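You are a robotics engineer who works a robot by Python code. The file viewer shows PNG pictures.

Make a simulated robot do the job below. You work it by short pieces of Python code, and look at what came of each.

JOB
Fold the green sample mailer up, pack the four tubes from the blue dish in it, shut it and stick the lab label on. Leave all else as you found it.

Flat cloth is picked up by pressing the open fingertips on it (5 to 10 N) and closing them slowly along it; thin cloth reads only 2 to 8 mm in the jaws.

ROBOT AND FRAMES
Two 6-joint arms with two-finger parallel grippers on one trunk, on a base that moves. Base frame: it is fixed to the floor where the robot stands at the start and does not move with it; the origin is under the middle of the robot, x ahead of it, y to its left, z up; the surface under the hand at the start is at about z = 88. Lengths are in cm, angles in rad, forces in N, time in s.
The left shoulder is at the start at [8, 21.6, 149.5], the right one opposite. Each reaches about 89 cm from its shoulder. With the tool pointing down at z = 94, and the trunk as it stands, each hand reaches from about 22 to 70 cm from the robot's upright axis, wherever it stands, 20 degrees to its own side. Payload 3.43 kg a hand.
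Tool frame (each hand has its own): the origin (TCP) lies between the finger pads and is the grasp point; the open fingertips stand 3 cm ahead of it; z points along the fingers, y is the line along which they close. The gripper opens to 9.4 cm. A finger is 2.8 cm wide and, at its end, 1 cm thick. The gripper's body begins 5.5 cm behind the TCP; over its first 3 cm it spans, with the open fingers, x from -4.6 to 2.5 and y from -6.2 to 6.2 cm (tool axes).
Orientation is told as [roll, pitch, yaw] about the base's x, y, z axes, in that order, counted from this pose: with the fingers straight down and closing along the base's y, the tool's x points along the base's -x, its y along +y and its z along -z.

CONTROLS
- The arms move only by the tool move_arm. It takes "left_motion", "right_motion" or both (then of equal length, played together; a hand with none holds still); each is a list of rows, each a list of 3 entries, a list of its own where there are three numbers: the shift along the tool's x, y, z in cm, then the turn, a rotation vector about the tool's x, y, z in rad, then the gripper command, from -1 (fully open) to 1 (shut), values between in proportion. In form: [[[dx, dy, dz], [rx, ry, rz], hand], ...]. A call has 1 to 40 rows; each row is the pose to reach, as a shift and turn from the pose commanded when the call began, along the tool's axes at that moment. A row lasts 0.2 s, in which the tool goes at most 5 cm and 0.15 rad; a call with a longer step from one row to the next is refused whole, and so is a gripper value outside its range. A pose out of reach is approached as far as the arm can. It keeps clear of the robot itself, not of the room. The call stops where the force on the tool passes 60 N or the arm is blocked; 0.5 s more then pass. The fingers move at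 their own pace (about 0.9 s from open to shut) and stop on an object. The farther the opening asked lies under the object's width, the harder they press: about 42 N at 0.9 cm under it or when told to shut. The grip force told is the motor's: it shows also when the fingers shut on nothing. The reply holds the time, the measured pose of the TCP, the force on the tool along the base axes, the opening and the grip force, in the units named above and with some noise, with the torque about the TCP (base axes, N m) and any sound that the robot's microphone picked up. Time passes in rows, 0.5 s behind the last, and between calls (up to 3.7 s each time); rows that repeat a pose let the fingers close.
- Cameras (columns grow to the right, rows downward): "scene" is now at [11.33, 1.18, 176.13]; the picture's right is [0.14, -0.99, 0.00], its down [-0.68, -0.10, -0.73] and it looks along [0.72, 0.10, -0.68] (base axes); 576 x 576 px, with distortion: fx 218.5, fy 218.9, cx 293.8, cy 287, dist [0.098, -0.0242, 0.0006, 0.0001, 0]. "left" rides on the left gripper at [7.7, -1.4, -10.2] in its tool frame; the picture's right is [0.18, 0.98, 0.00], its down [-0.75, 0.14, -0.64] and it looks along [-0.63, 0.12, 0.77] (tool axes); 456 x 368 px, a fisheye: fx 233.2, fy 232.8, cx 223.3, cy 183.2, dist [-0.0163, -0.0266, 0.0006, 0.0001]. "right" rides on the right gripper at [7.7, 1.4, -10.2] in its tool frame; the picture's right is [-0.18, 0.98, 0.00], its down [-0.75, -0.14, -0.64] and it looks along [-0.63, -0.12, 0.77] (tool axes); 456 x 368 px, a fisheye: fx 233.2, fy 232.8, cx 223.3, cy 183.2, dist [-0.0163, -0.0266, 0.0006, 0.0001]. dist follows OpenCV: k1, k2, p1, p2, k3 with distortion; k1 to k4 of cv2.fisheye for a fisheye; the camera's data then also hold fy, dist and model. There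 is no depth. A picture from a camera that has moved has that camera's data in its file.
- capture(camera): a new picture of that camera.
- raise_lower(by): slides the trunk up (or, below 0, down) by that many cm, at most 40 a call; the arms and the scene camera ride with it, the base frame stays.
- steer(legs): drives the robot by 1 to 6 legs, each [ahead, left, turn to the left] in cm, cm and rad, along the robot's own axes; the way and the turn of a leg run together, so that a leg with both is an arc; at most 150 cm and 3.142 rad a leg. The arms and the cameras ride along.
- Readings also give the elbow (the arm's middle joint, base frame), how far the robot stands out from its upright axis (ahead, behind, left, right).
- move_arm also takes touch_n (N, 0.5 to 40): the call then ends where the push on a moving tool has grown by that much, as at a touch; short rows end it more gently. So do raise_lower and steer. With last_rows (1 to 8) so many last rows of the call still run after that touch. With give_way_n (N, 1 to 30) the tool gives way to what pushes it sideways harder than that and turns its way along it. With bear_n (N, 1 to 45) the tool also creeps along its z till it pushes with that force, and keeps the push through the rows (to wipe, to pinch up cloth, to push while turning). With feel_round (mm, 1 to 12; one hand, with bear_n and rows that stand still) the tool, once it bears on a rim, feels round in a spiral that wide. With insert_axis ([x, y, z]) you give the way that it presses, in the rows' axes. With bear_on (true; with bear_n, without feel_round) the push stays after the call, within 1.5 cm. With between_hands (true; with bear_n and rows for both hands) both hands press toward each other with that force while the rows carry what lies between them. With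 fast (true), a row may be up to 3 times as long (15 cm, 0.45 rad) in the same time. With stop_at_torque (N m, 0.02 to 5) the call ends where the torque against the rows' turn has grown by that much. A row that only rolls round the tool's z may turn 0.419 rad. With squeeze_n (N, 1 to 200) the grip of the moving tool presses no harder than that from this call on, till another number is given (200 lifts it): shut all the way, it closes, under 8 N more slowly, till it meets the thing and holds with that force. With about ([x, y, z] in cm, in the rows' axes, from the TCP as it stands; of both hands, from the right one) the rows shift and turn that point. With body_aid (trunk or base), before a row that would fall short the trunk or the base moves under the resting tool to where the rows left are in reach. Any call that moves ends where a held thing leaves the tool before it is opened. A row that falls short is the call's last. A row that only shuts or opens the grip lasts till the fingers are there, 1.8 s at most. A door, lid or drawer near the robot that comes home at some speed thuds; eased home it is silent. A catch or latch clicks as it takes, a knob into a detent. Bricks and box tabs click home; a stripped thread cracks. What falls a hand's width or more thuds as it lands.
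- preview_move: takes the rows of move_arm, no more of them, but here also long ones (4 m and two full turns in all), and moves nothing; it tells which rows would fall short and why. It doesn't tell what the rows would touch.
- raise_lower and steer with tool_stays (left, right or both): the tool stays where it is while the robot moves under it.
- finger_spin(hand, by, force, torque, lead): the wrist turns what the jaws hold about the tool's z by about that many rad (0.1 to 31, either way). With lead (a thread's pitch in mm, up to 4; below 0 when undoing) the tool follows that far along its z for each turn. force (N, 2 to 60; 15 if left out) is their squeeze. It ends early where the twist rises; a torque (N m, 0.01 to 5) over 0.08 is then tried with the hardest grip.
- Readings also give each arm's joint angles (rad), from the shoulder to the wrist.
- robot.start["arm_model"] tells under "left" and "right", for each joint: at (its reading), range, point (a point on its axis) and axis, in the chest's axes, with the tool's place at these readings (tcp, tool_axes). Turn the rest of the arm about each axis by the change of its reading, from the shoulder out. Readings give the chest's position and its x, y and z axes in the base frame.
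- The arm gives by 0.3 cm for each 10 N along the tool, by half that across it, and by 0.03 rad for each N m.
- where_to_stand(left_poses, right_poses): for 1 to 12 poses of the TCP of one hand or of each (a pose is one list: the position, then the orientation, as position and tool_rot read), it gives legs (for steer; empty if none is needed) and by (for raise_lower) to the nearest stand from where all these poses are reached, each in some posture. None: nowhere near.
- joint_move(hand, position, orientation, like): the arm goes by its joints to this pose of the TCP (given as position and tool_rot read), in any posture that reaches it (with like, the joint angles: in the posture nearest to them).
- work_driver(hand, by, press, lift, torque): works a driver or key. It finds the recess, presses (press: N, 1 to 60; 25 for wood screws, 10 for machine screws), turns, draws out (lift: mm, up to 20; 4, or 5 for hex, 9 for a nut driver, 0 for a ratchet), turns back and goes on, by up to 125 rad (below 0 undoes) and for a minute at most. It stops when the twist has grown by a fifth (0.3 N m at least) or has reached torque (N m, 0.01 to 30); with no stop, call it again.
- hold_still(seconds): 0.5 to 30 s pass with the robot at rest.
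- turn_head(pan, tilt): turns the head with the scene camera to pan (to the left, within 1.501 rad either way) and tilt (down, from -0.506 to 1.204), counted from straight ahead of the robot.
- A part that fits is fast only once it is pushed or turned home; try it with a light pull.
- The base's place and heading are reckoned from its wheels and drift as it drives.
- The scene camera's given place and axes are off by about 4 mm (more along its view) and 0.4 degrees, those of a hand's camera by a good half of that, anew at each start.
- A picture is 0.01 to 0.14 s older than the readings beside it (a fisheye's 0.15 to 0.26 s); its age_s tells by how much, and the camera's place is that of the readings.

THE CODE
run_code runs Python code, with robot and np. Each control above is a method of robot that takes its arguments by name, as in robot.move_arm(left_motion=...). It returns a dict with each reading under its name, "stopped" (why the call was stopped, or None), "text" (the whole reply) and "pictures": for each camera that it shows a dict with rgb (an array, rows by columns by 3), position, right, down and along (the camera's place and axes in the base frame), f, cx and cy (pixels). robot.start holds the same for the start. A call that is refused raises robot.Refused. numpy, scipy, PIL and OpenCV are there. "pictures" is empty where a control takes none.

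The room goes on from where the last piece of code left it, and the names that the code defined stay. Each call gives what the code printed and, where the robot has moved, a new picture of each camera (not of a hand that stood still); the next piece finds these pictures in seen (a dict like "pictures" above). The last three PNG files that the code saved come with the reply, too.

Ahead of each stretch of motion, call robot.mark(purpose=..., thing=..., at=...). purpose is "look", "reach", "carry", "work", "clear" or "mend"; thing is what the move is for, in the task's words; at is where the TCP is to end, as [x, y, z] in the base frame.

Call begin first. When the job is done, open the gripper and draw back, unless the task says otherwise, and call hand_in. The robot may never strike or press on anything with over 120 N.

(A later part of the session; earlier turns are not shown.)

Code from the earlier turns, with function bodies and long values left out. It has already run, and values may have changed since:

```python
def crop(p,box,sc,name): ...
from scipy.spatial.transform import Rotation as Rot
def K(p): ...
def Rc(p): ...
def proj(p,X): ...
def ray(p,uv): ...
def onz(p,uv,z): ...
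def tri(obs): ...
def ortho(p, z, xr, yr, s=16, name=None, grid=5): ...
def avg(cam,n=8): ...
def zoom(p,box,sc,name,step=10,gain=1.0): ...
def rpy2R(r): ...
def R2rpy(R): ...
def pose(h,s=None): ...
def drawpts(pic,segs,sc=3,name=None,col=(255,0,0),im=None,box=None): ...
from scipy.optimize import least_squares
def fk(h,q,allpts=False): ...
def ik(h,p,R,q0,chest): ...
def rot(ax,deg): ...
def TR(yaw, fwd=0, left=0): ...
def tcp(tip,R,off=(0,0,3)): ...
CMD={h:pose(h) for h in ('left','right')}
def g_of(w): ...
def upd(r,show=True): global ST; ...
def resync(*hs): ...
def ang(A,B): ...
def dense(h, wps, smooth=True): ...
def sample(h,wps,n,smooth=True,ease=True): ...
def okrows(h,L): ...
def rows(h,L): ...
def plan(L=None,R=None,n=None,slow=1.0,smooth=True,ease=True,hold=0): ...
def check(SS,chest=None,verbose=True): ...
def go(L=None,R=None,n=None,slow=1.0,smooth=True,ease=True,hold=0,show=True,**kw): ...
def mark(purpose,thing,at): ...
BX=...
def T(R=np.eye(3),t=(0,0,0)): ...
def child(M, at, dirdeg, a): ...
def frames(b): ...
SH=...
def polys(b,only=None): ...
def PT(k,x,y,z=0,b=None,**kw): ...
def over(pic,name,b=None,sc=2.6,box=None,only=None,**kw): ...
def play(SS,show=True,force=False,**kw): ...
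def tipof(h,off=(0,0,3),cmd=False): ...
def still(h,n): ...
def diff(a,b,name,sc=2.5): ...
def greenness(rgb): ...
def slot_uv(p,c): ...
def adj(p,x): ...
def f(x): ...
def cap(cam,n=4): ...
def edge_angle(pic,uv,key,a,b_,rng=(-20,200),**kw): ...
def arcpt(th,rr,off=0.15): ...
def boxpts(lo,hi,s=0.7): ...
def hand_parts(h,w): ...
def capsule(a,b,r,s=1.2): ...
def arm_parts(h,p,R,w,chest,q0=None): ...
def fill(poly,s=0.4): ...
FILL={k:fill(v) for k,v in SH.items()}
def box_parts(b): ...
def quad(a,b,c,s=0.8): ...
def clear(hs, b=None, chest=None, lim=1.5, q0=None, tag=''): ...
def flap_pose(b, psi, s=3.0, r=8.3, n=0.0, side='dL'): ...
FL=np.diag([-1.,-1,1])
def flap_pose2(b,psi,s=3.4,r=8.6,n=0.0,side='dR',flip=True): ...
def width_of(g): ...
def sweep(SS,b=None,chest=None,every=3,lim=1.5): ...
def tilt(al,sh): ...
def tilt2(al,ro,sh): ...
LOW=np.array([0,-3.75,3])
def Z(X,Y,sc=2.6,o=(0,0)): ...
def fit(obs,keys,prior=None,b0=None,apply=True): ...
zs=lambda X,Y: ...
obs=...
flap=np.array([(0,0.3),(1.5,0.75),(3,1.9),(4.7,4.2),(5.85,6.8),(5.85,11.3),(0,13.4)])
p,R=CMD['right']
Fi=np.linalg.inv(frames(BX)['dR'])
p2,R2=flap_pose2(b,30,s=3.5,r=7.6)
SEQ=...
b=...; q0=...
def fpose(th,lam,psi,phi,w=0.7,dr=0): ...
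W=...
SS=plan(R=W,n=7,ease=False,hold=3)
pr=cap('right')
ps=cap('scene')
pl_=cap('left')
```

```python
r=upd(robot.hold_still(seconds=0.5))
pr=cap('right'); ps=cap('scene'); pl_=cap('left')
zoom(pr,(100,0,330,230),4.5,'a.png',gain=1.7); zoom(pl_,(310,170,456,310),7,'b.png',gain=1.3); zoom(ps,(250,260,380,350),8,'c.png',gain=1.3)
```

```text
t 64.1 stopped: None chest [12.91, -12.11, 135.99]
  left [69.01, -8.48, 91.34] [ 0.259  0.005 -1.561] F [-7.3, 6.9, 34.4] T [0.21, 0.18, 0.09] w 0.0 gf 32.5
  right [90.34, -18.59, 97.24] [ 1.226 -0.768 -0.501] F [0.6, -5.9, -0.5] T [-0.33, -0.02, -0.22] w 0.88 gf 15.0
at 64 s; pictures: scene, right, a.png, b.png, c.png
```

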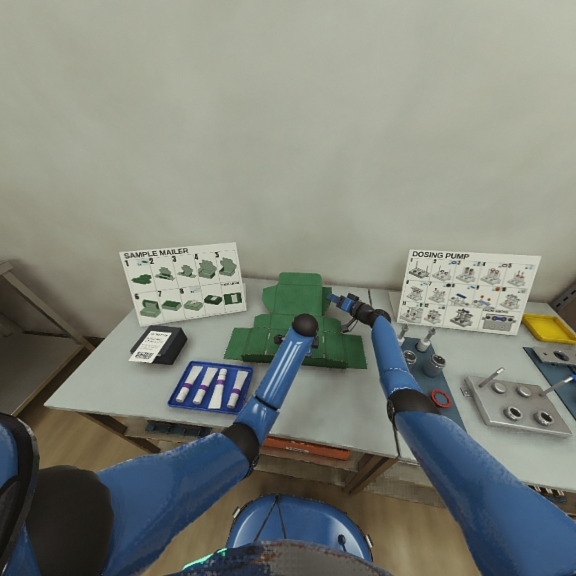

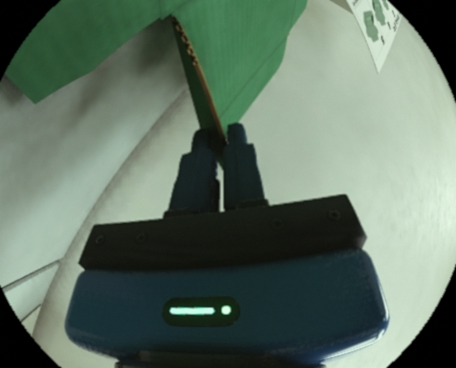

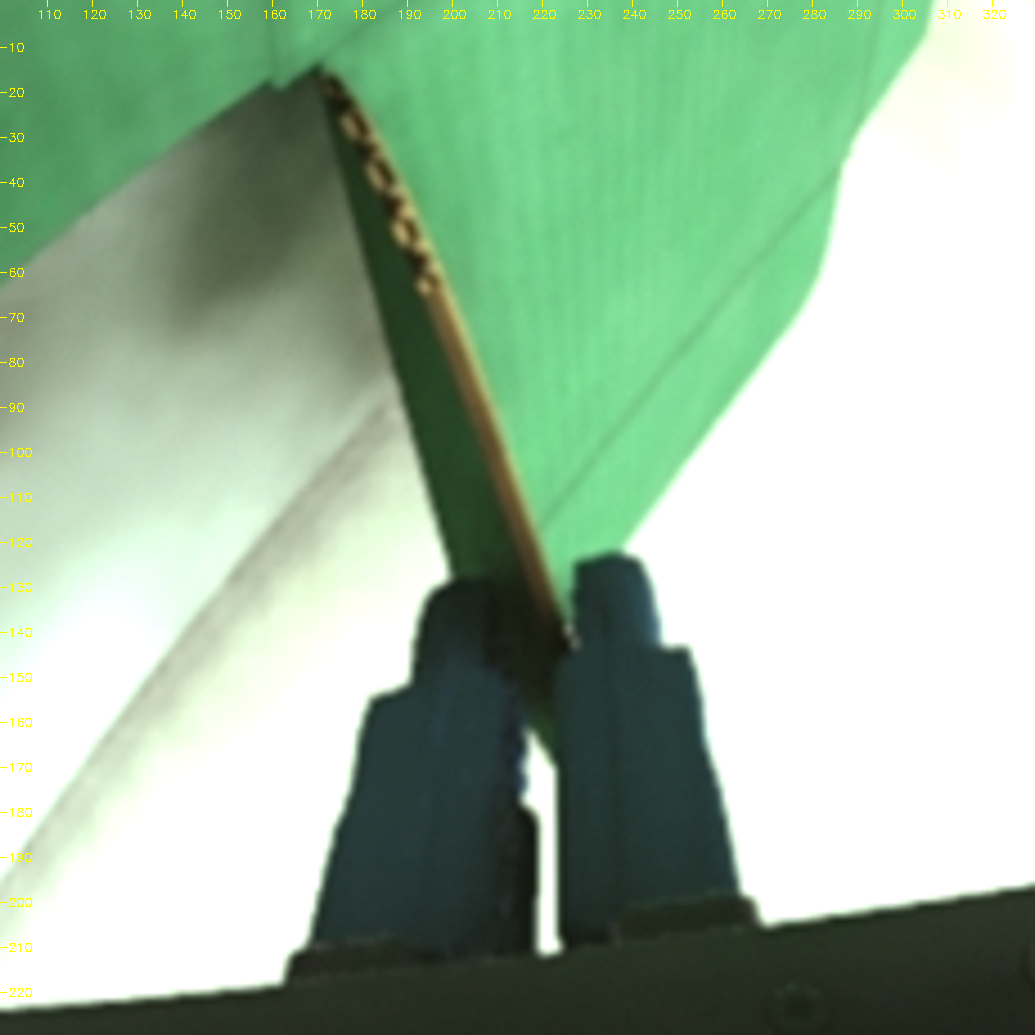

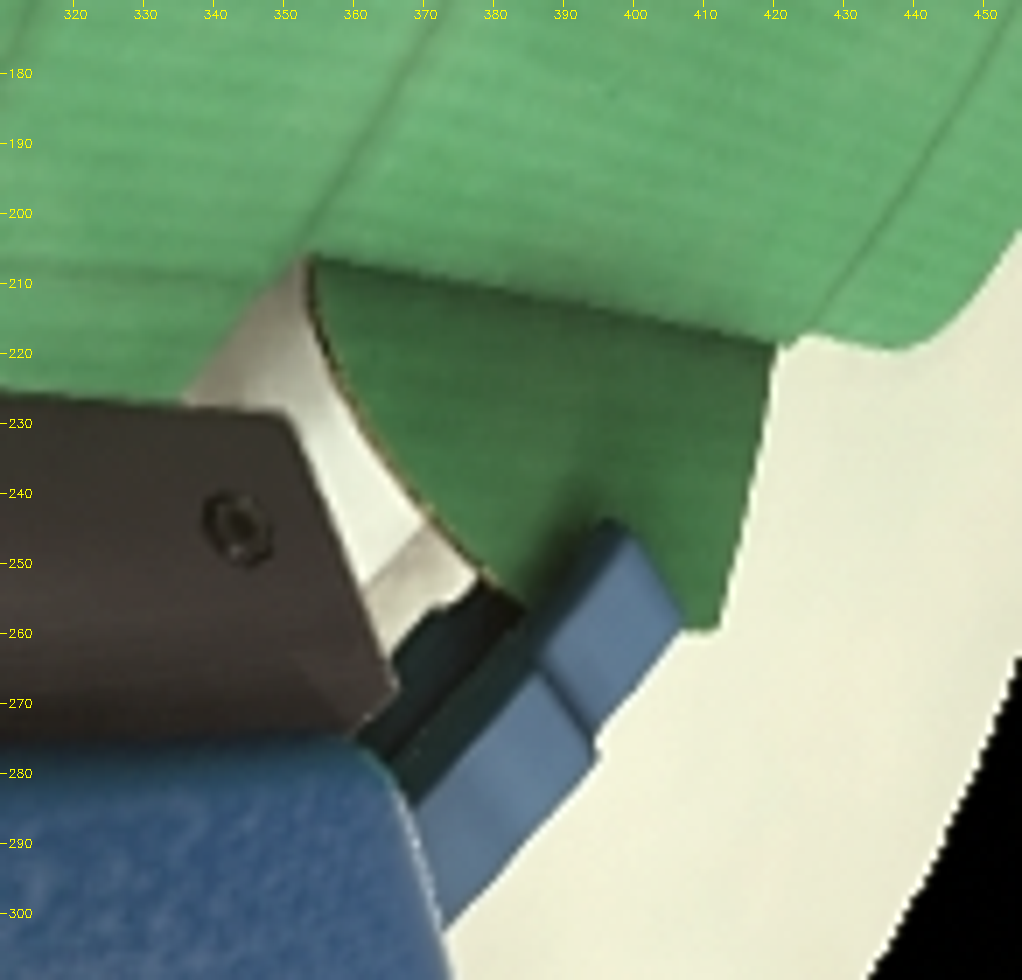

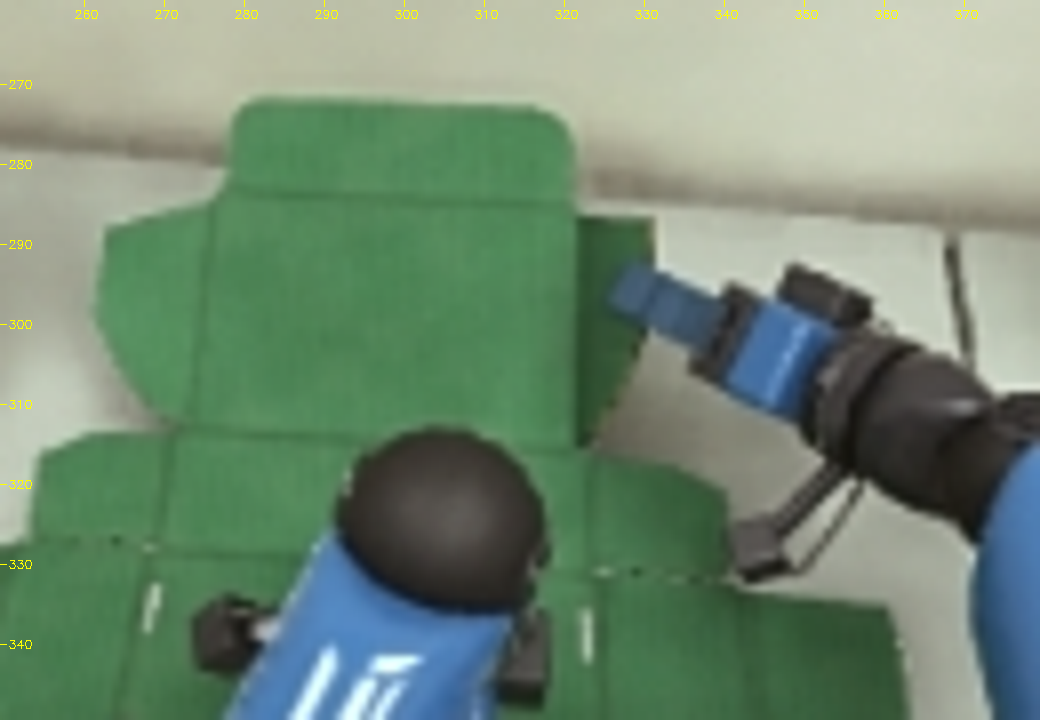

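```python
za=lambda X,Y:Z(X,Y,4.5,(100,0)); zb=lambda X,Y:Z(X,Y,7,(310,170)); zc=lambda X,Y:Z(X,Y,8,(250,260))
obs=[(pr,za(318,66),'lid',(0.2,-10.3)),(pr,(35,103.5),'eBR',(6.75,5.2)),(pr,za(570,635),'dR',(4.7,4.2),(5.85,6.8)),
 (pl_,zb(308,254),'lid',(0.2,-10.3)),(pl_,zb(777,345),'dR',(0,13.4)),(pl_,zb(718,630),'dR',(5.85,11.3)),
 (ps,zc(105,228),'dL',(5.85,-11.3)),(ps,zc(655,218),'dR',(5.85,11.3)),(ps,zc(587,637),'base',(3.77,-10.78)),(ps,zc(152,608),'base',(3.77,10.78)),(ps,zc(888,606),'iR',(6.45,6.75)),(ps,zc(400,99),'tuck',(6.1,-8),(6.1,8)),(ps,zc(400,199),'lid',(14.1,-8),(14.1,8)),(ps,zc(580,447),'lid',(0.2,-10.3))]
BX.update(back=18,lid=3,dR=55)
fit(obs,['x','y','yaw','back','lid','dR'],prior={'x':.3,'y':.3,'yaw':2})
p,R=pose('right'); print('corner in tool',R.T@(PT('dR',5.85,6.8)-p),'far',R.T@(PT('dR',5.85,11.3)-p))
Fi=np.linalg.inv(frames(BX)['dR']); print('tip in flap',(Fi@np.r_[tipof('right'),1])[:3]); print((Fi[:3,:3]@R).round(2))
```

```text
{'x': 71.61, 'y': -4.95, 'yaw': 3.32, 'back': 14.01, 'lid': 9.02, 'dR': 59.08}
 res [ 0.4 -1.2  0.1  0.2 -0.3  0.1 -0.1  0.4  0.6 -0.2  0.9  0.9  0.2 -1.7
  0.4  0.7 -0.6  0.  -0.6 -0.1 -0.2  0.8 -0.1 -0.3  0.3] off [-0.2   0.13  0.02 -0.02 -0.11  0.31  0.08  0.02 -0.1 ]
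corner in tool [0.45209416 0.78265771 1.08072087] far [-3.29643219  0.42113475  3.54402177]
tip in flap [ 4.3496612   8.29008836 -0.17086481]
[[-0.54  0.33 -0.77]
 [-0.83 -0.08  0.55]
 [ 0.12  0.94  0.32]]
at 64 s; pictures: none, as the robot has not moved
```

```python
def gpose(th,lam,psi,phi,s,r_,zo,w=0.7):
    b=dict(BX,back=th,lid=lam-th,dR=phi); p,R=flap_pose(b,psi,s,r_,-0.21+(w-0.7)/2,'dR'); return p-zo*R[:,2],R@FL
resync('right'); p,R=pose('right'); print((Fi@np.r_[p+2.1*R[:,2],1])[:3])
SEQ=[(22,31,34,50),(35,44,29,44),(50,59,21,40),(65,74,12,37),(78,86,5,35),(89,95,0,35)]
W=[gpose(*s,5.0,7.85,2.1) for s in SEQ]; q0=None
for s,w in zip(SEQ,W):
    q0=clear({'right':(*w,0.7),'left':(*pose('left'),0)},dict(BX,back=s[0],lid=s[1]-s[0],dR=s[3]),q0=q0,tag=str(s[0]),lim=1.5)
SS=plan(R=W,slow=1.5); check(SS)
mark('work','green sample mailer',W[-1][0])
r=play(SS,squeeze_n=22)
pr=cap('right'); ps=cap('scene'); pl_=cap('left')
over(pr,'a.png',back=89,lid=6,dR=35); over(pl_,'b.png',back=89,lid=6,dR=35); over(ps,'c.png',box=(215,250,400,390),sc=6,back=89,lid=6,dR=35)
```

```text
[ 5.0447171   7.79742818 -0.4610083 ]
22 R e0.0 m1.08; L e0.0 m0.30; R.f+/dR 0.1; R.f-/dR 0.6; L.f+/table 0.4; L.f+/base 0.4; L.f-/table 0.2; L.f-/base 0.2; L.body/front 0.5; L.body/R.cam 6.4
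35 R e0.0 m1.10; L e0.0 m0.30; R.f+/dR 0.1; R.f-/dR 0.6; L.f+/table 0.4; L.f+/base 0.4; L.f-/table 0.2; L.f-/base 0.2; L.body/front 0.5; L.body/R.cam 7.7
50 R e0.0 m1.11; L e0.0 m0.30; R.f+/dR 0.1; R.f-/dR 0.6; L.f+/table 0.4; L.f+/base 0.4; L.f-/table 0.2; L.f-/base 0.2; L.body/front 0.5
65 R e0.0 m0.98; L e0.0 m0.30; R.f+/dR 0.1; R.f-/dR 0.6; R.wrist/cyl 1.4; R.fore/cyl 1.5; L.f+/table 0.4; L.f+/base 0.4; L.f-/table 0.2; L.f-/base 0.2; L.body/front 0.5
78 R e0.0 m0.90; L e0.0 m0.30; R.f+/dR 0.2; R.f-/dR 0.6; R.wrist/cyl 0.9; R.fore/cyl 1.1; L.f+/table 0.4; L.f+/base 0.4; L.f-/table 0.2; L.f-/base 0.2; L.body/front 0.5; L.body/R.f+ 7.7
89 R e0.0 m0.88; L e0.0 m0.30; R.f+/dR 0.2; R.f-/dR 0.6; R.wrist/cyl 1.3; R.fore/cyl 1.4; L.f+/table 0.4; L.f+/base 0.4; L.f-/table 0.2; L.f-/base 0.2; L.body/front 0.5; L.body/R.f+ 6.0
right rows 13 err 0.00 margin 0.82 jump 0.17 elbow 101.7 q [ 0.11  0.24  0.    1.44  1.57 -1.13 -1.54]
t 67.2 stopped: None chest [13.08, -12.15, 135.97]
  left [69.31, -8.56, 91.17] [ 2.600e-01  1.000e-03 -1.567e+00] F [-5.9, 3.5, 33.9] T [0.06, 0.12, -0.05] w 0.0 gf 32.5
  right [75.5, -20.77, 102.4] [-2.52  -1.487 -2.74 ] F [2.3, 2.4, -4.1] T [0.45, 0.13, -0.01] w 0.2 gf 22.4
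  | right joints allow a turn about the tool's z of: [4.538, -1.396]
at 67 s; pictures: scene, right, a.png, b.png, c.png
```

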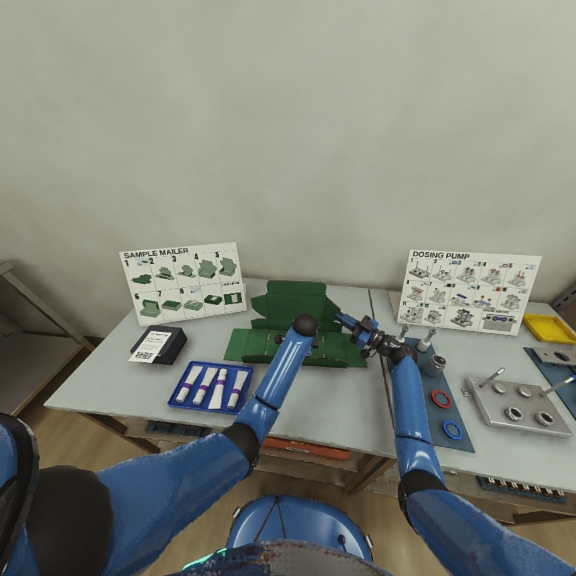

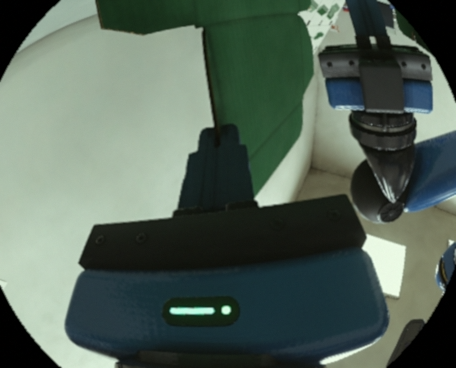

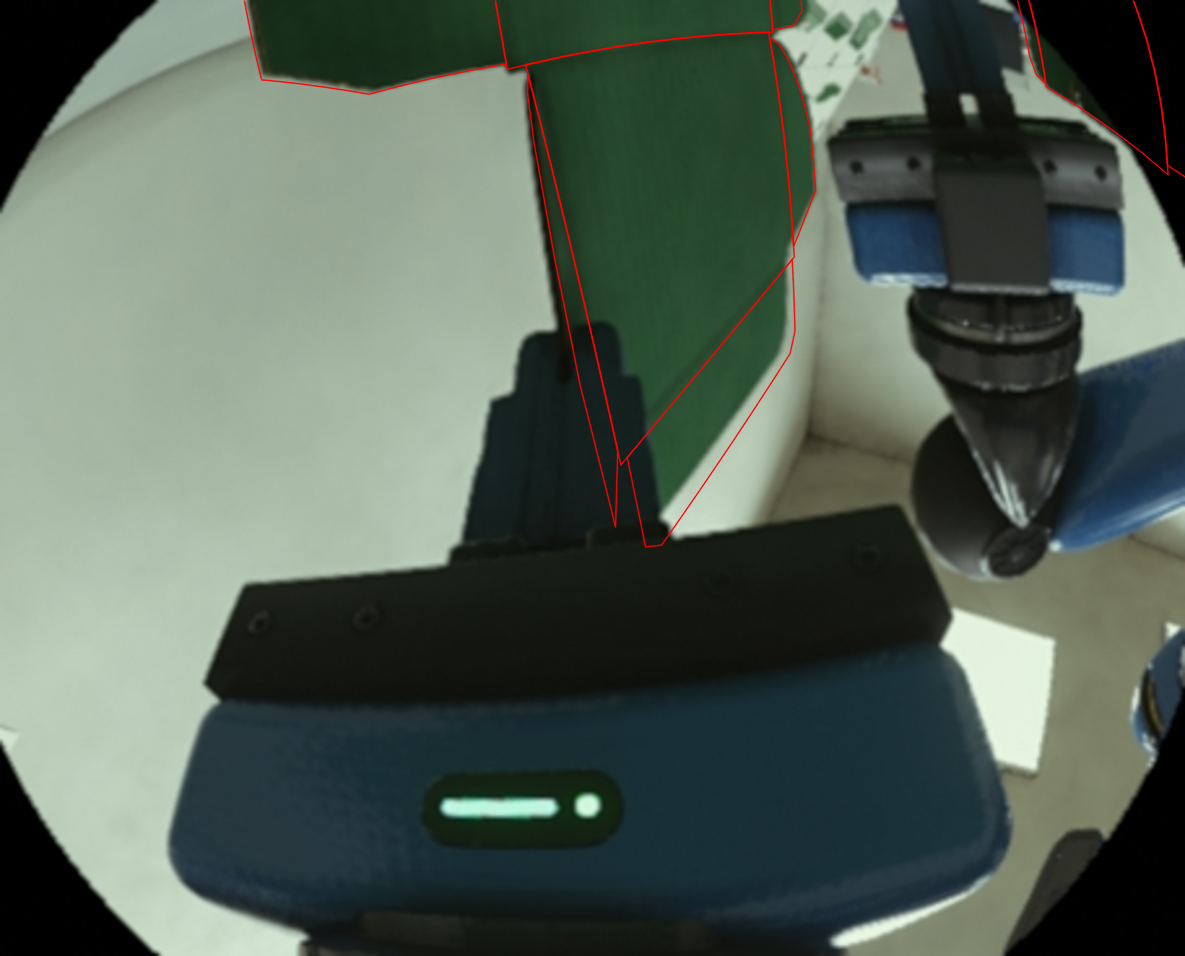

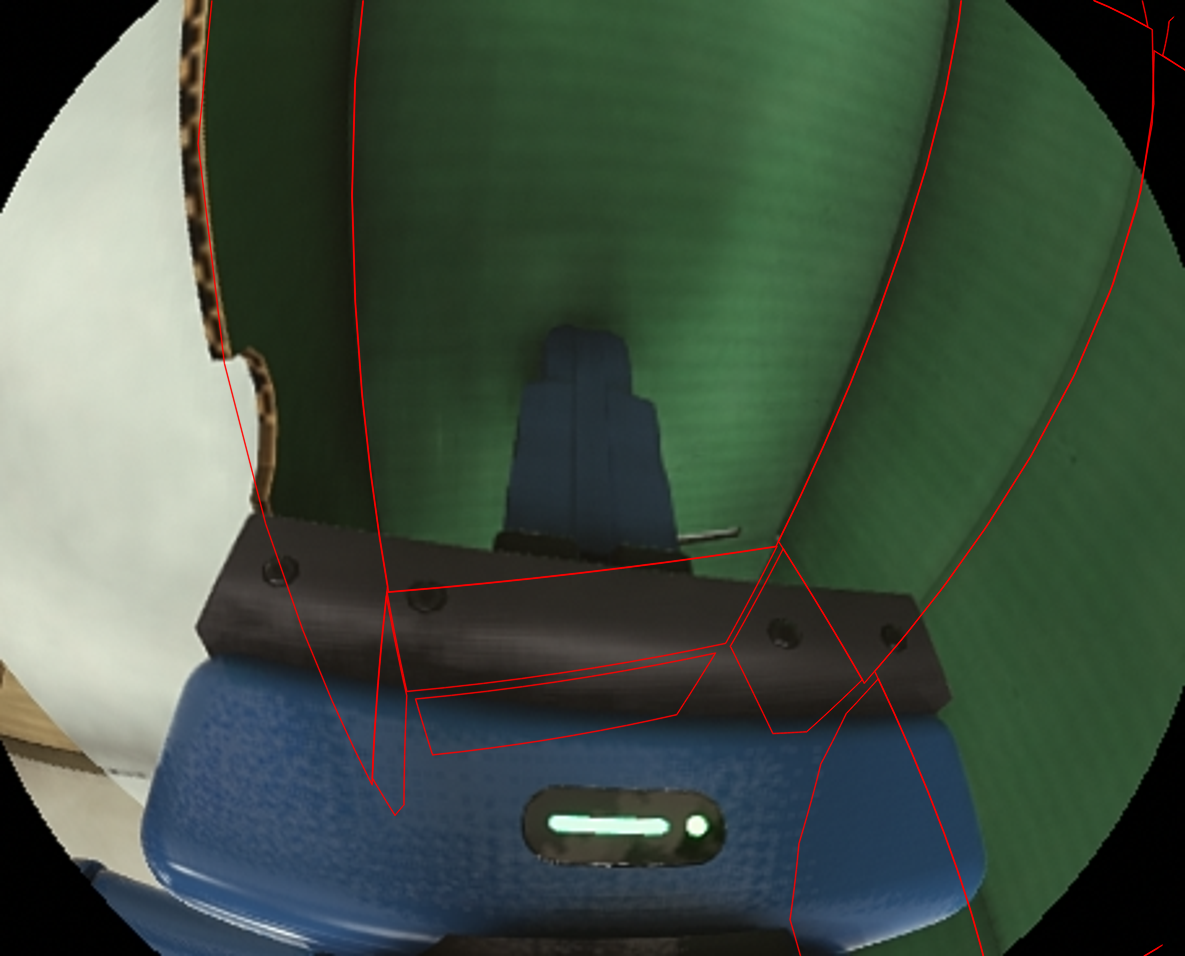

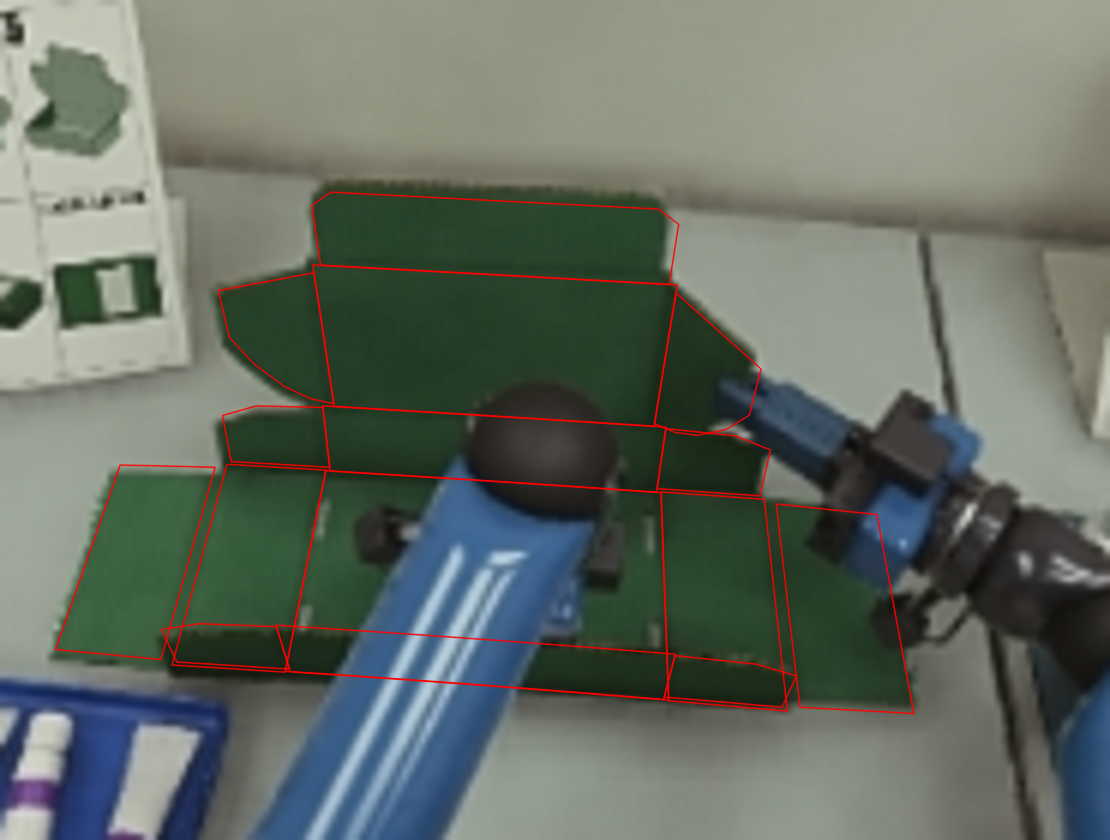

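```python
def gpose(th,lam,psi,phi,s=5.0,r_=7.85,zo=2.1,w=0.3):
    b=dict(BX,back=th,lid=lam-th,dR=phi); p,R=flap_pose(b,psi,s,r_,-0.05,'dR'); return p-zo*R[:,2],R@FL
zs=lambda X,Y:Z(X,Y,6,(215,250))
obs=[(ps,zs(110,474),'iL',(6.45,-6.75)),(ps,zs(50,657),'iL',(6.45,6.75)),(ps,zs(912,709),'iR',(6.45,-6.75)),(ps,zs(650,534),'base',(3.77,-10.78)),(ps,zs(322,520),'base',(3.77,10.78)),(ps,zs(213,287),'dL',(5.85,-11.3)),(ps,zs(500,186),'tuck',(6.1,-8),(6.1,8)),
 (pr,Z(527,67),'lid',(0.2,-10.3)),(pr,Z(262,75),'eBR',(6.75,5.2)),(pr,Z(370,90),'eBR',(4.4,6.35)),(pr,Z(772,35),'lid',(0.2,10.3)),(pr,Z(786,258),'lid',(14.1,10.3)),(pr,Z(548,250),'dR',(3,1.9),(5.85,6.8)),
 (pl_,Z(740,531),'base',(5.27,-10.78)),(pl_,Z(885,250),'base',(7.25,-11),(7.25,11)),(pl_,Z(352,200),'base',(-7.25,-11),(-7.25,11)),(pl_,Z(228,358),'front',(6.8,-1.05))]
BX.update(back=89,lid=6,dR=35)
fit(obs,['x','y','yaw','back','lid','dR','front'],prior={'x':.5,'y':.5,'yaw':2})
p,R=pose('right');Fi=np.linalg.inv(frames(BX)['dR']); print('grip in flap',(Fi@np.r_[p+2.1*R[:,2],1])[:3]); print((Fi[:3,:3]@R).round(2))
SEQ=[(92,95,-14,32),(98,96,-28,26),(110,97,-28,22),(124,97,-28,20),(137,97,-28,18),(110,88,-28,8),(88,80,-28,0),(88,80,-28,-15)]
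q0=None
for s in SEQ:
    q0=clear({'right':(*gpose(*s),0.3),'left':(*pose('left'),0)},dict(BX,back=s[0],lid=s[1]-s[0],dR=s[3]),q0=q0,tag=str(s),lim=2.5)
```

```text
{'x': 71.5, 'y': -4.81, 'yaw': 4.35, 'back': 88.58, 'lid': 3.15, 'dR': 36.23, 'front': 82.29}
 res [ 0.8 -0.7  0.1  0.6 -0.1 -0.3 -0.2  0.5 -0.5 -0.5  0.1 -0.1  0.2 -0.
  0.2  0.3  0.2 -0.2  0.   0.3 -0.2 -0.  -0.9 -0.  -0.1 -0.1 -1.   0.4
  0.   0.1] off [ 0.08 -0.03 -0.02 -0.01  0.07  0.06 -0.04 -0.06  0.31]
grip in flap [5.28524709 7.61474988 0.08262971]
[[-0.05  0.01 -1.  ]
 [-1.   -0.02  0.05]
 [-0.02  1.    0.01]]
(92, 95, -14, 32) R e0.0 m0.75; L e0.0 m0.31; R.f+/dR 0.1; R.f-/dR 0.2; L.f+/table 0.3; L.f+/base 0.1; L.f-/table 0.0; L.f-/base 0.1; L.body/front 0.3; L.body/R.f+ 5.9
(98, 96, -28, 26) R e0.0 m0.54; L e0.0 m0.31; R.f+/dR 0.1; R.f-/dR 0.2; L.f+/table 0.3; L.f+/base 0.1; L.f-/table 0.0; L.f-/base 0.1; L.body/front 0.3; L.body/R.f+ 5.7
(110, 97, -28, 22) R e0.0 m0.49; L e0.0 m0.31; R.f+/dR 0.1; R.f-/dR 0.2; L.f+/table 0.3; L.f+/base 0.1; L.f-/table 0.0; L.f-/base 0.1; L.body/front 0.3; L.body/R.f+ 5.1
(124, 97, -28, 20) R e0.0 m0.46; L e0.0 m0.31; R.f+/dR 0.1; R.f-/dR 0.2; L.f+/table 0.3; L.f+/base 0.1; L.f-/table 0.0; L.f-/base 0.1; L.body/front 0.3; L.body/lid 1.8; L.body/R.f+ 4.8
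(137, 97, -28, 18) R e0.0 m0.43; L e0.0 m0.31; R.f+/dR 0.1; R.f-/dR 0.2; R.cam/cyl 1.9; L.f+/table 0.3; L.f+/base 0.1; L.f-/table 0.0; L.f-/base 0.1; L.body/front 0.3; L.body/lid 0.6; L.body/tuck 1.9; L.body/dR 2.2; L.body/R.f+ 4.9
(110, 88, -28, 8) R e0.0 m0.26; L e0.0 m0.31; R.f+/dR 0.1; R.f-/dR 0.2; R.cam/piston 1.3; L.f+/table 0.3; L.f+/base 0.1; L.f-/table 0.0; L.f-/base 0.1; L.body/front 0.3; L.body/R.f+ 6.6
(88, 80, -28, 0) R e0.0 m0.28; L e0.0 m0.31; R.f+/dR 0.1; R.f-/dR 0.2; R.cam/piston 2.1; L.f+/table 0.3; L.f+/base 0.1; L.f-/table 0.0; L.f-/base 0.1; L.body/front 0.3
(88, 80, -28, -15) R e4.2 m0.18; L e0.0 m0.31; R.f+/dR 0.1; R.f-/dR 0.2; L.f+/table 0.3; L.f+/base 0.1; L.f-/table 0.0; L.f-/base 0.1; L.body/front 0.3
at 67 s; pictures: none, as the robot has not moved
```

```python
resync('right')
W=[gpose(90,93,-8,35,5.2,7.6),gpose(93,94,-22,32,5.05,7.6),gpose(96,95,-34,28,4.9,7.6)]
mark('work','green sample mailer',gpose(137,97,-34,22,4.9,7.6)[0])
r=go(R=W,slow=1.3,squeeze_n=15)
pr=cap('right'); zoom(pr,(100,0,330,230),4.5,'a.png',gain=1.9)
ps=cap('scene'); over(ps,'b.png',box=(215,250,400,390),sc=6,back=96,lid=-1,dR=28)
```

```text
t 69.0 stopped: None chest [12.99, -12.16, 135.94]
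  left [69.31, -8.57, 91.17] [ 2.620e-01  1.000e-03 -1.567e+00] F [-4.0, 5.6, 33.8] T [0.11, 0.07, -0.04] w 0.0 gf 32.7
  right [75.58, -21.09, 103.73] [-0.164 -1.003  1.286] F [2.5, -3.5, -1.2] T [0.34, 0.03, -0.26] w 0.27 gf 17.2
  | right joints allow a turn about the tool's z of: [4.014, -1.92]
at 69 s; pictures: scene, right, a.png, b.png
```

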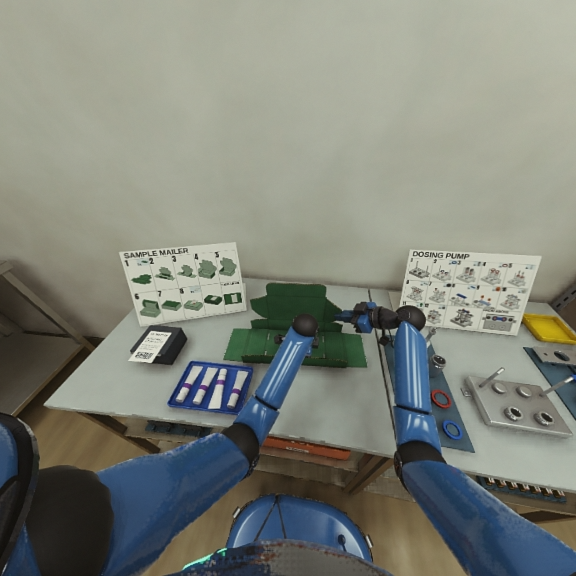

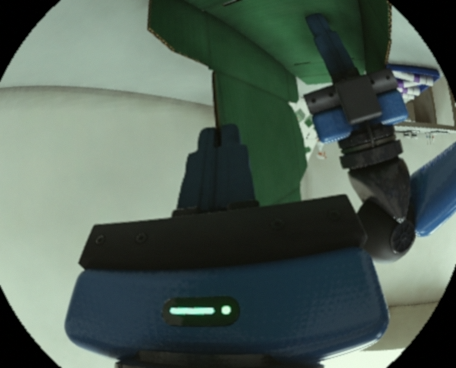

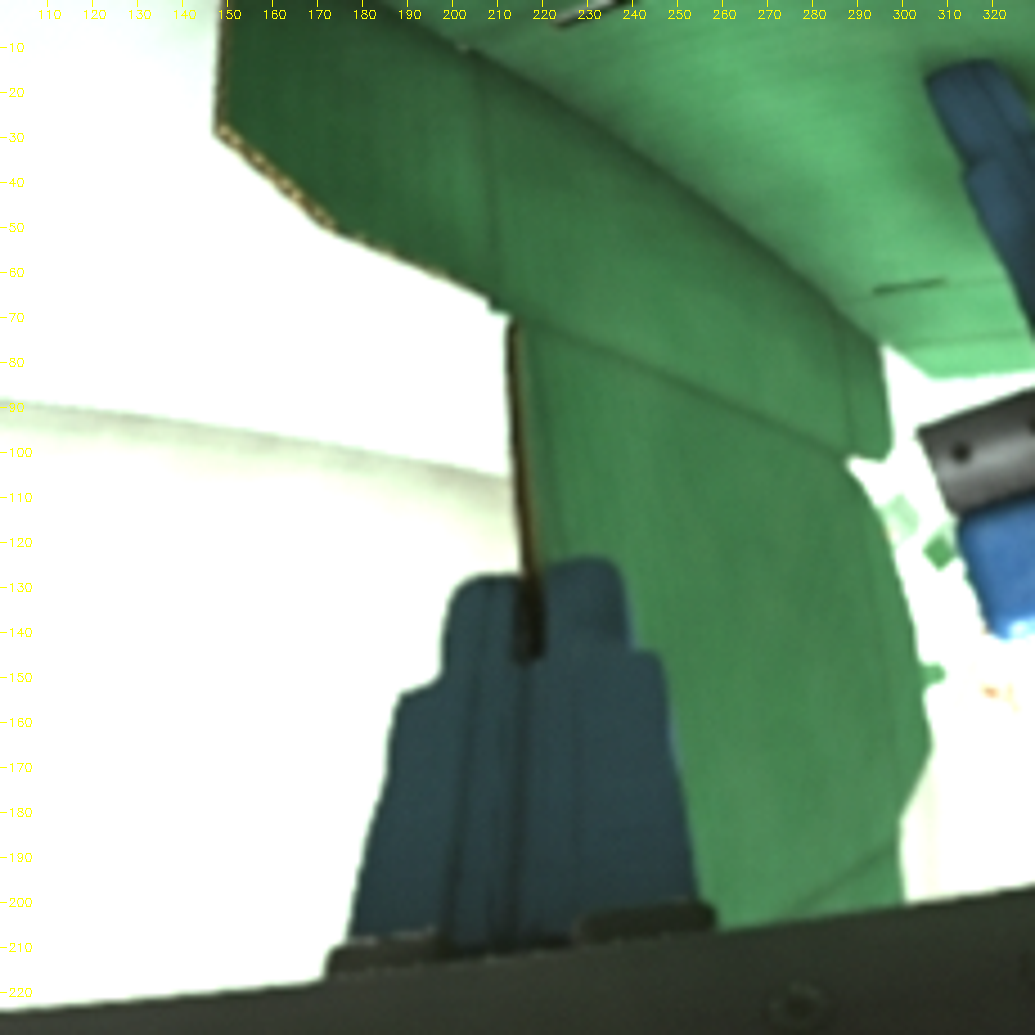

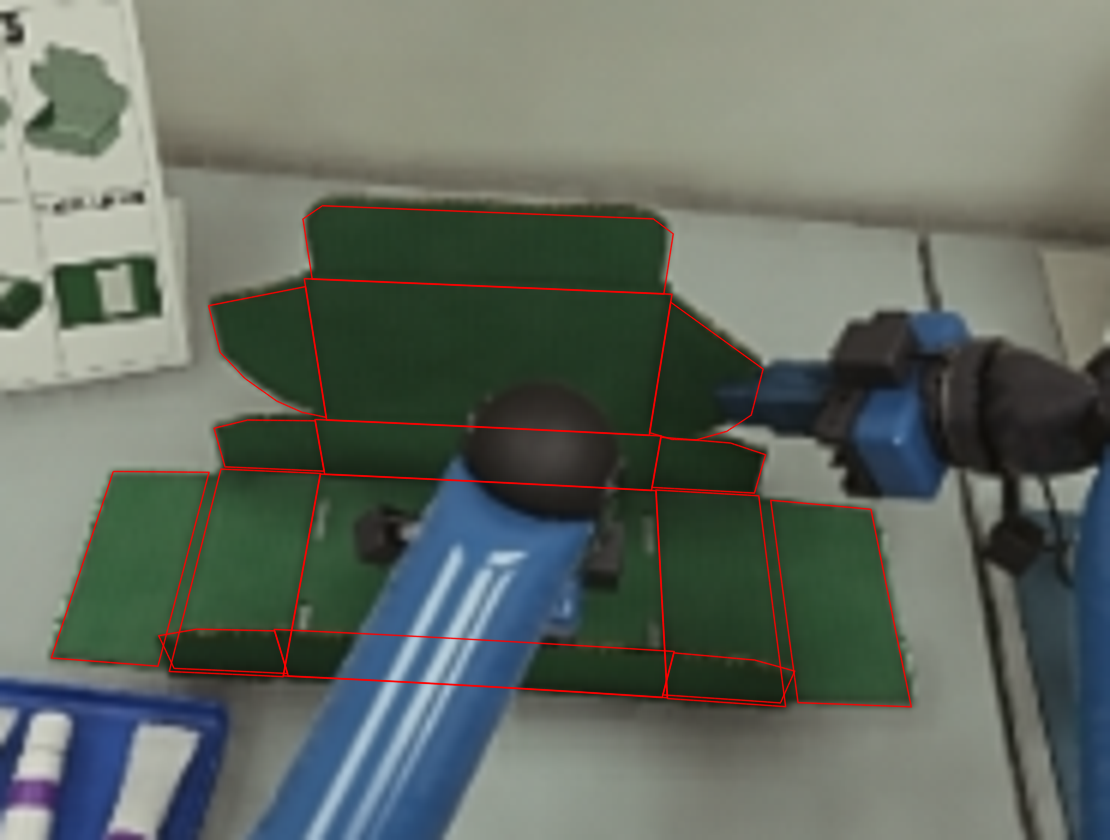

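```python
G=lambda th,lam,phi,psi=-34:gpose(th,lam,psi,phi,4.9,7.6)
W=[G(97,95,28),G(106,96,27),G(117,97,26),G(128,97,25),G(138,97,24)]
SS=plan(R=W,n=10,hold=2); SS['right']=[(CMD['right'][0],CMD['right'][1],1)]*2+SS['right']
r=play(SS,squeeze_n=200,touch_n=18)
pr=cap('right'); ps=cap('scene'); pl_=cap('left')
kw=dict(back=138,lid=-41,dR=24)
over(pr,'a.png',**kw); over(pl_,'b.png',**kw); over(ps,'c.png',box=(215,250,400,390),sc=6,**kw)
```

```text
t 72.2 stopped: None chest [12.86, -12.23, 136.01]
  left [69.3, -8.58, 91.16] [ 0.267  0.004 -1.568] F [-3.0, 7.0, 35.6] T [0.13, 0.02, -0.05] w 0.0 gf 32.2
  right [71.45, -21.66, 102.05] [-0.286 -1.019  1.461] F [1.7, -6.4, 12.0] T [0.52, -0.87, -0.33] w 0.21 gf 42.0
  | right joints allow a turn about the tool's z of: [4.189, -1.745]
at 72 s; pictures: scene, right, a.png, b.png, c.png
```

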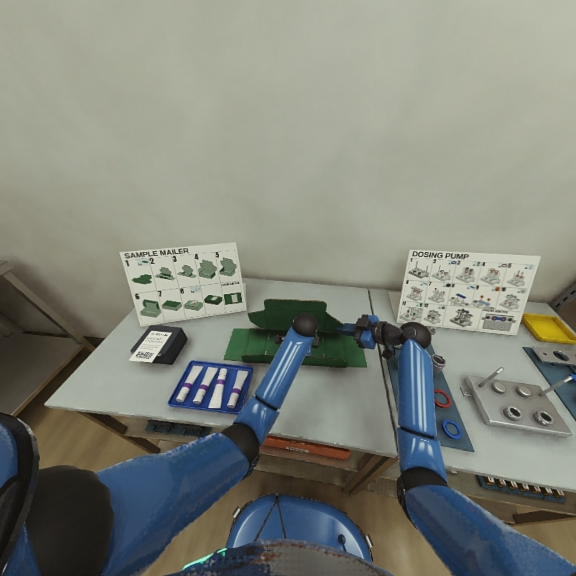

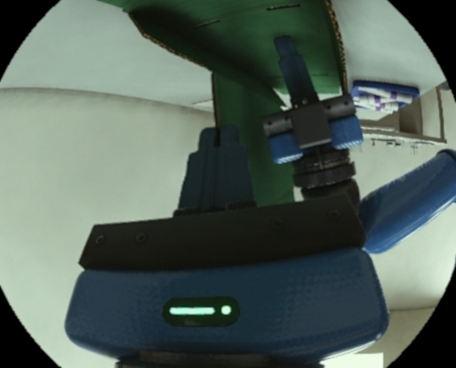

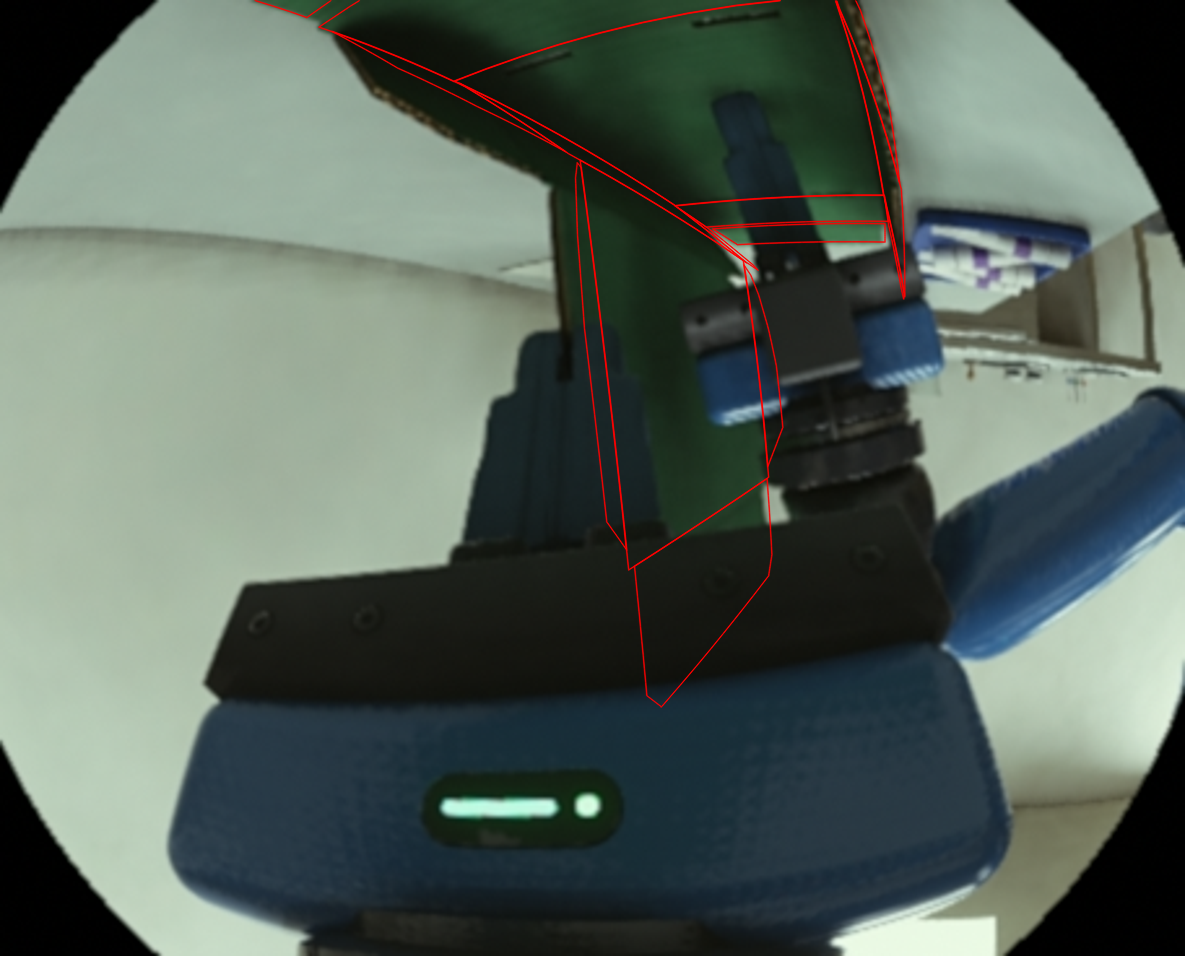

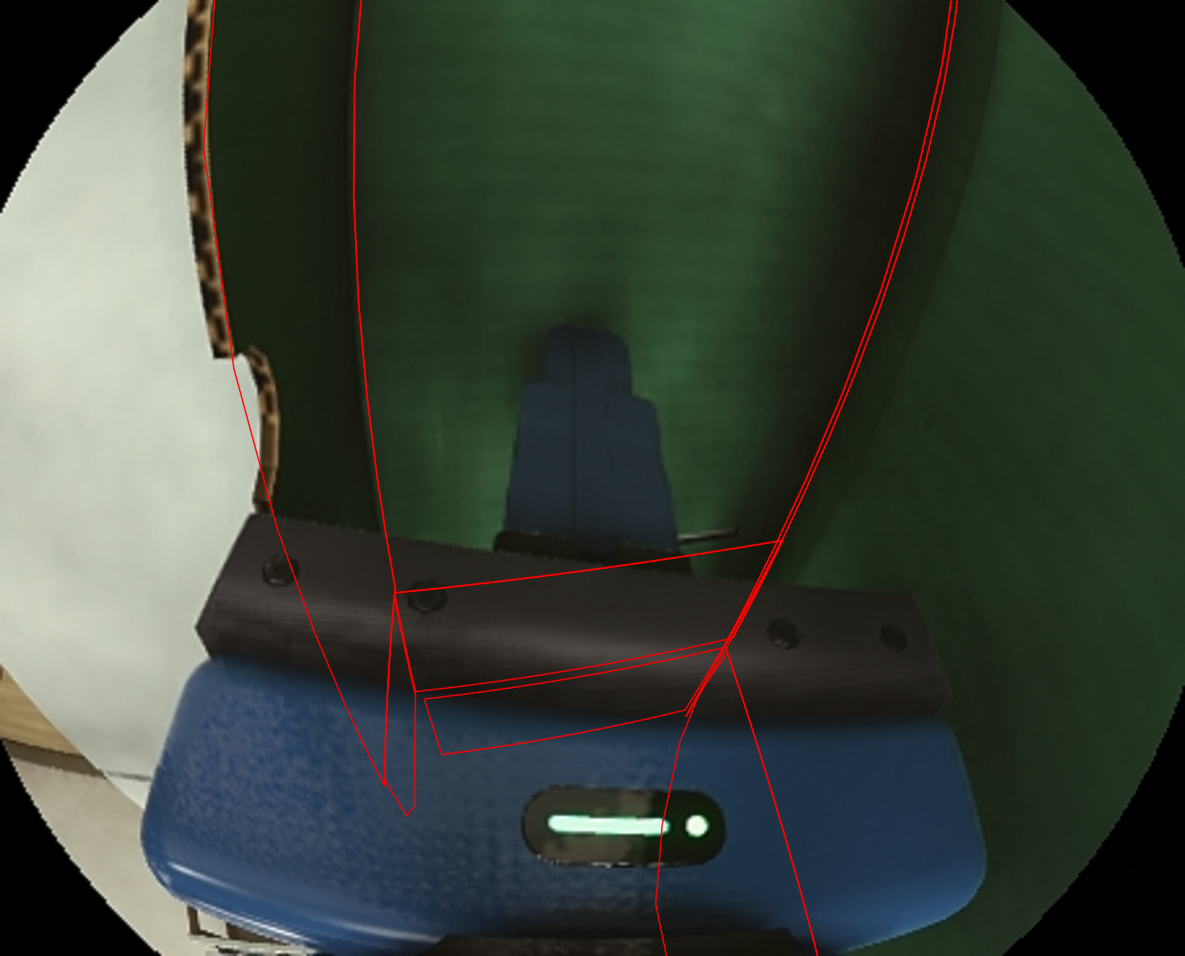

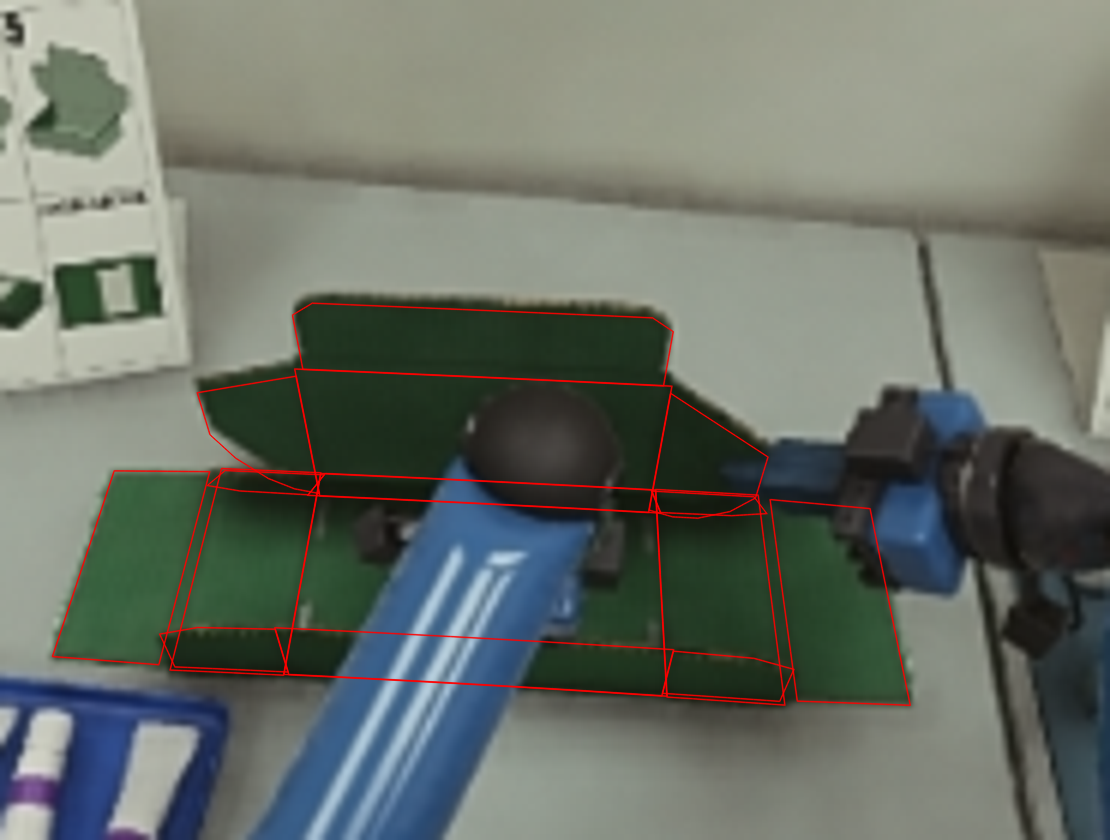

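```python
obs=[(ps,zs(110,472),'iL',(6.45,-6.75)),(ps,zs(50,657),'iL',(6.45,6.75)),(ps,zs(910,705),'iR',(6.45,-6.75)),(ps,zs(196,380),'dL',(5.85,-11.3)),(ps,zs(500,296),'tuck',(6.1,-8),(6.1,8)),
 (pr,Z(552,187),'lid',(0.2,-10.3)),(pr,Z(375,93),'eBR',(6.75,5.2)),(pr,Z(540,62),'base',(3.77,-10.78)),(pr,Z(736,18),'base',(-3.77,-10.78)),(pr,Z(562,300),'dR',(3,1.9),(5.85,6.8)),
 (pl_,Z(740,531),'base',(5.27,-10.78)),(pl_,Z(975,170),'lid',(0,-11),(0,11)),(pl_,Z(352,200),'base',(-7.25,-11),(-7.25,11))]
BX.update(back=125,lid=-25,dR=24)
fit(obs,['x','y','yaw','back','lid','dR'],prior={'x':.3,'y':.3,'yaw':1})
p,R=pose('right');Fi=np.linalg.inv(frames(BX)['dR']); print('grip in flap',(Fi@np.r_[p+2.1*R[:,2],1])[:3]); print((Fi[:3,:3]@R).round(2)); print(CMD['right'][0]-p,np.degrees(Rot.from_matrix(R@CMD['right'][1].T).as_rotvec()))
over(pr,'a.png')
```

```text
{'x': 71.45, 'y': -4.79, 'yaw': 4.5, 'back': 128.07, 'lid': -29.54, 'dR': 25.98}
 res [ 0.6 -0.   0.1  0.4 -0.3 -0.  -0.2 -0.9  0.3  1.4  0.5  0.6  0.3 -0.8
 -0.4 -0.6 -0.7 -0.   0.4  0.4  0.   0.1] off [ 0.04 -0.03 -0.03 -0.02  0.05 -0.02  0.01 -0.04  0.12]
grip in flap [ 5.48299023  7.8383757  -0.03344631]
[[ 0.56  0.02 -0.83]
 [-0.83 -0.01 -0.56]
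 [-0.02  1.    0.01]]
[-0.04312158  0.35129331 -0.85249722] [-0.18888202 -2.18019852 -0.46525353]
at 72 s; pictures: a.png
```

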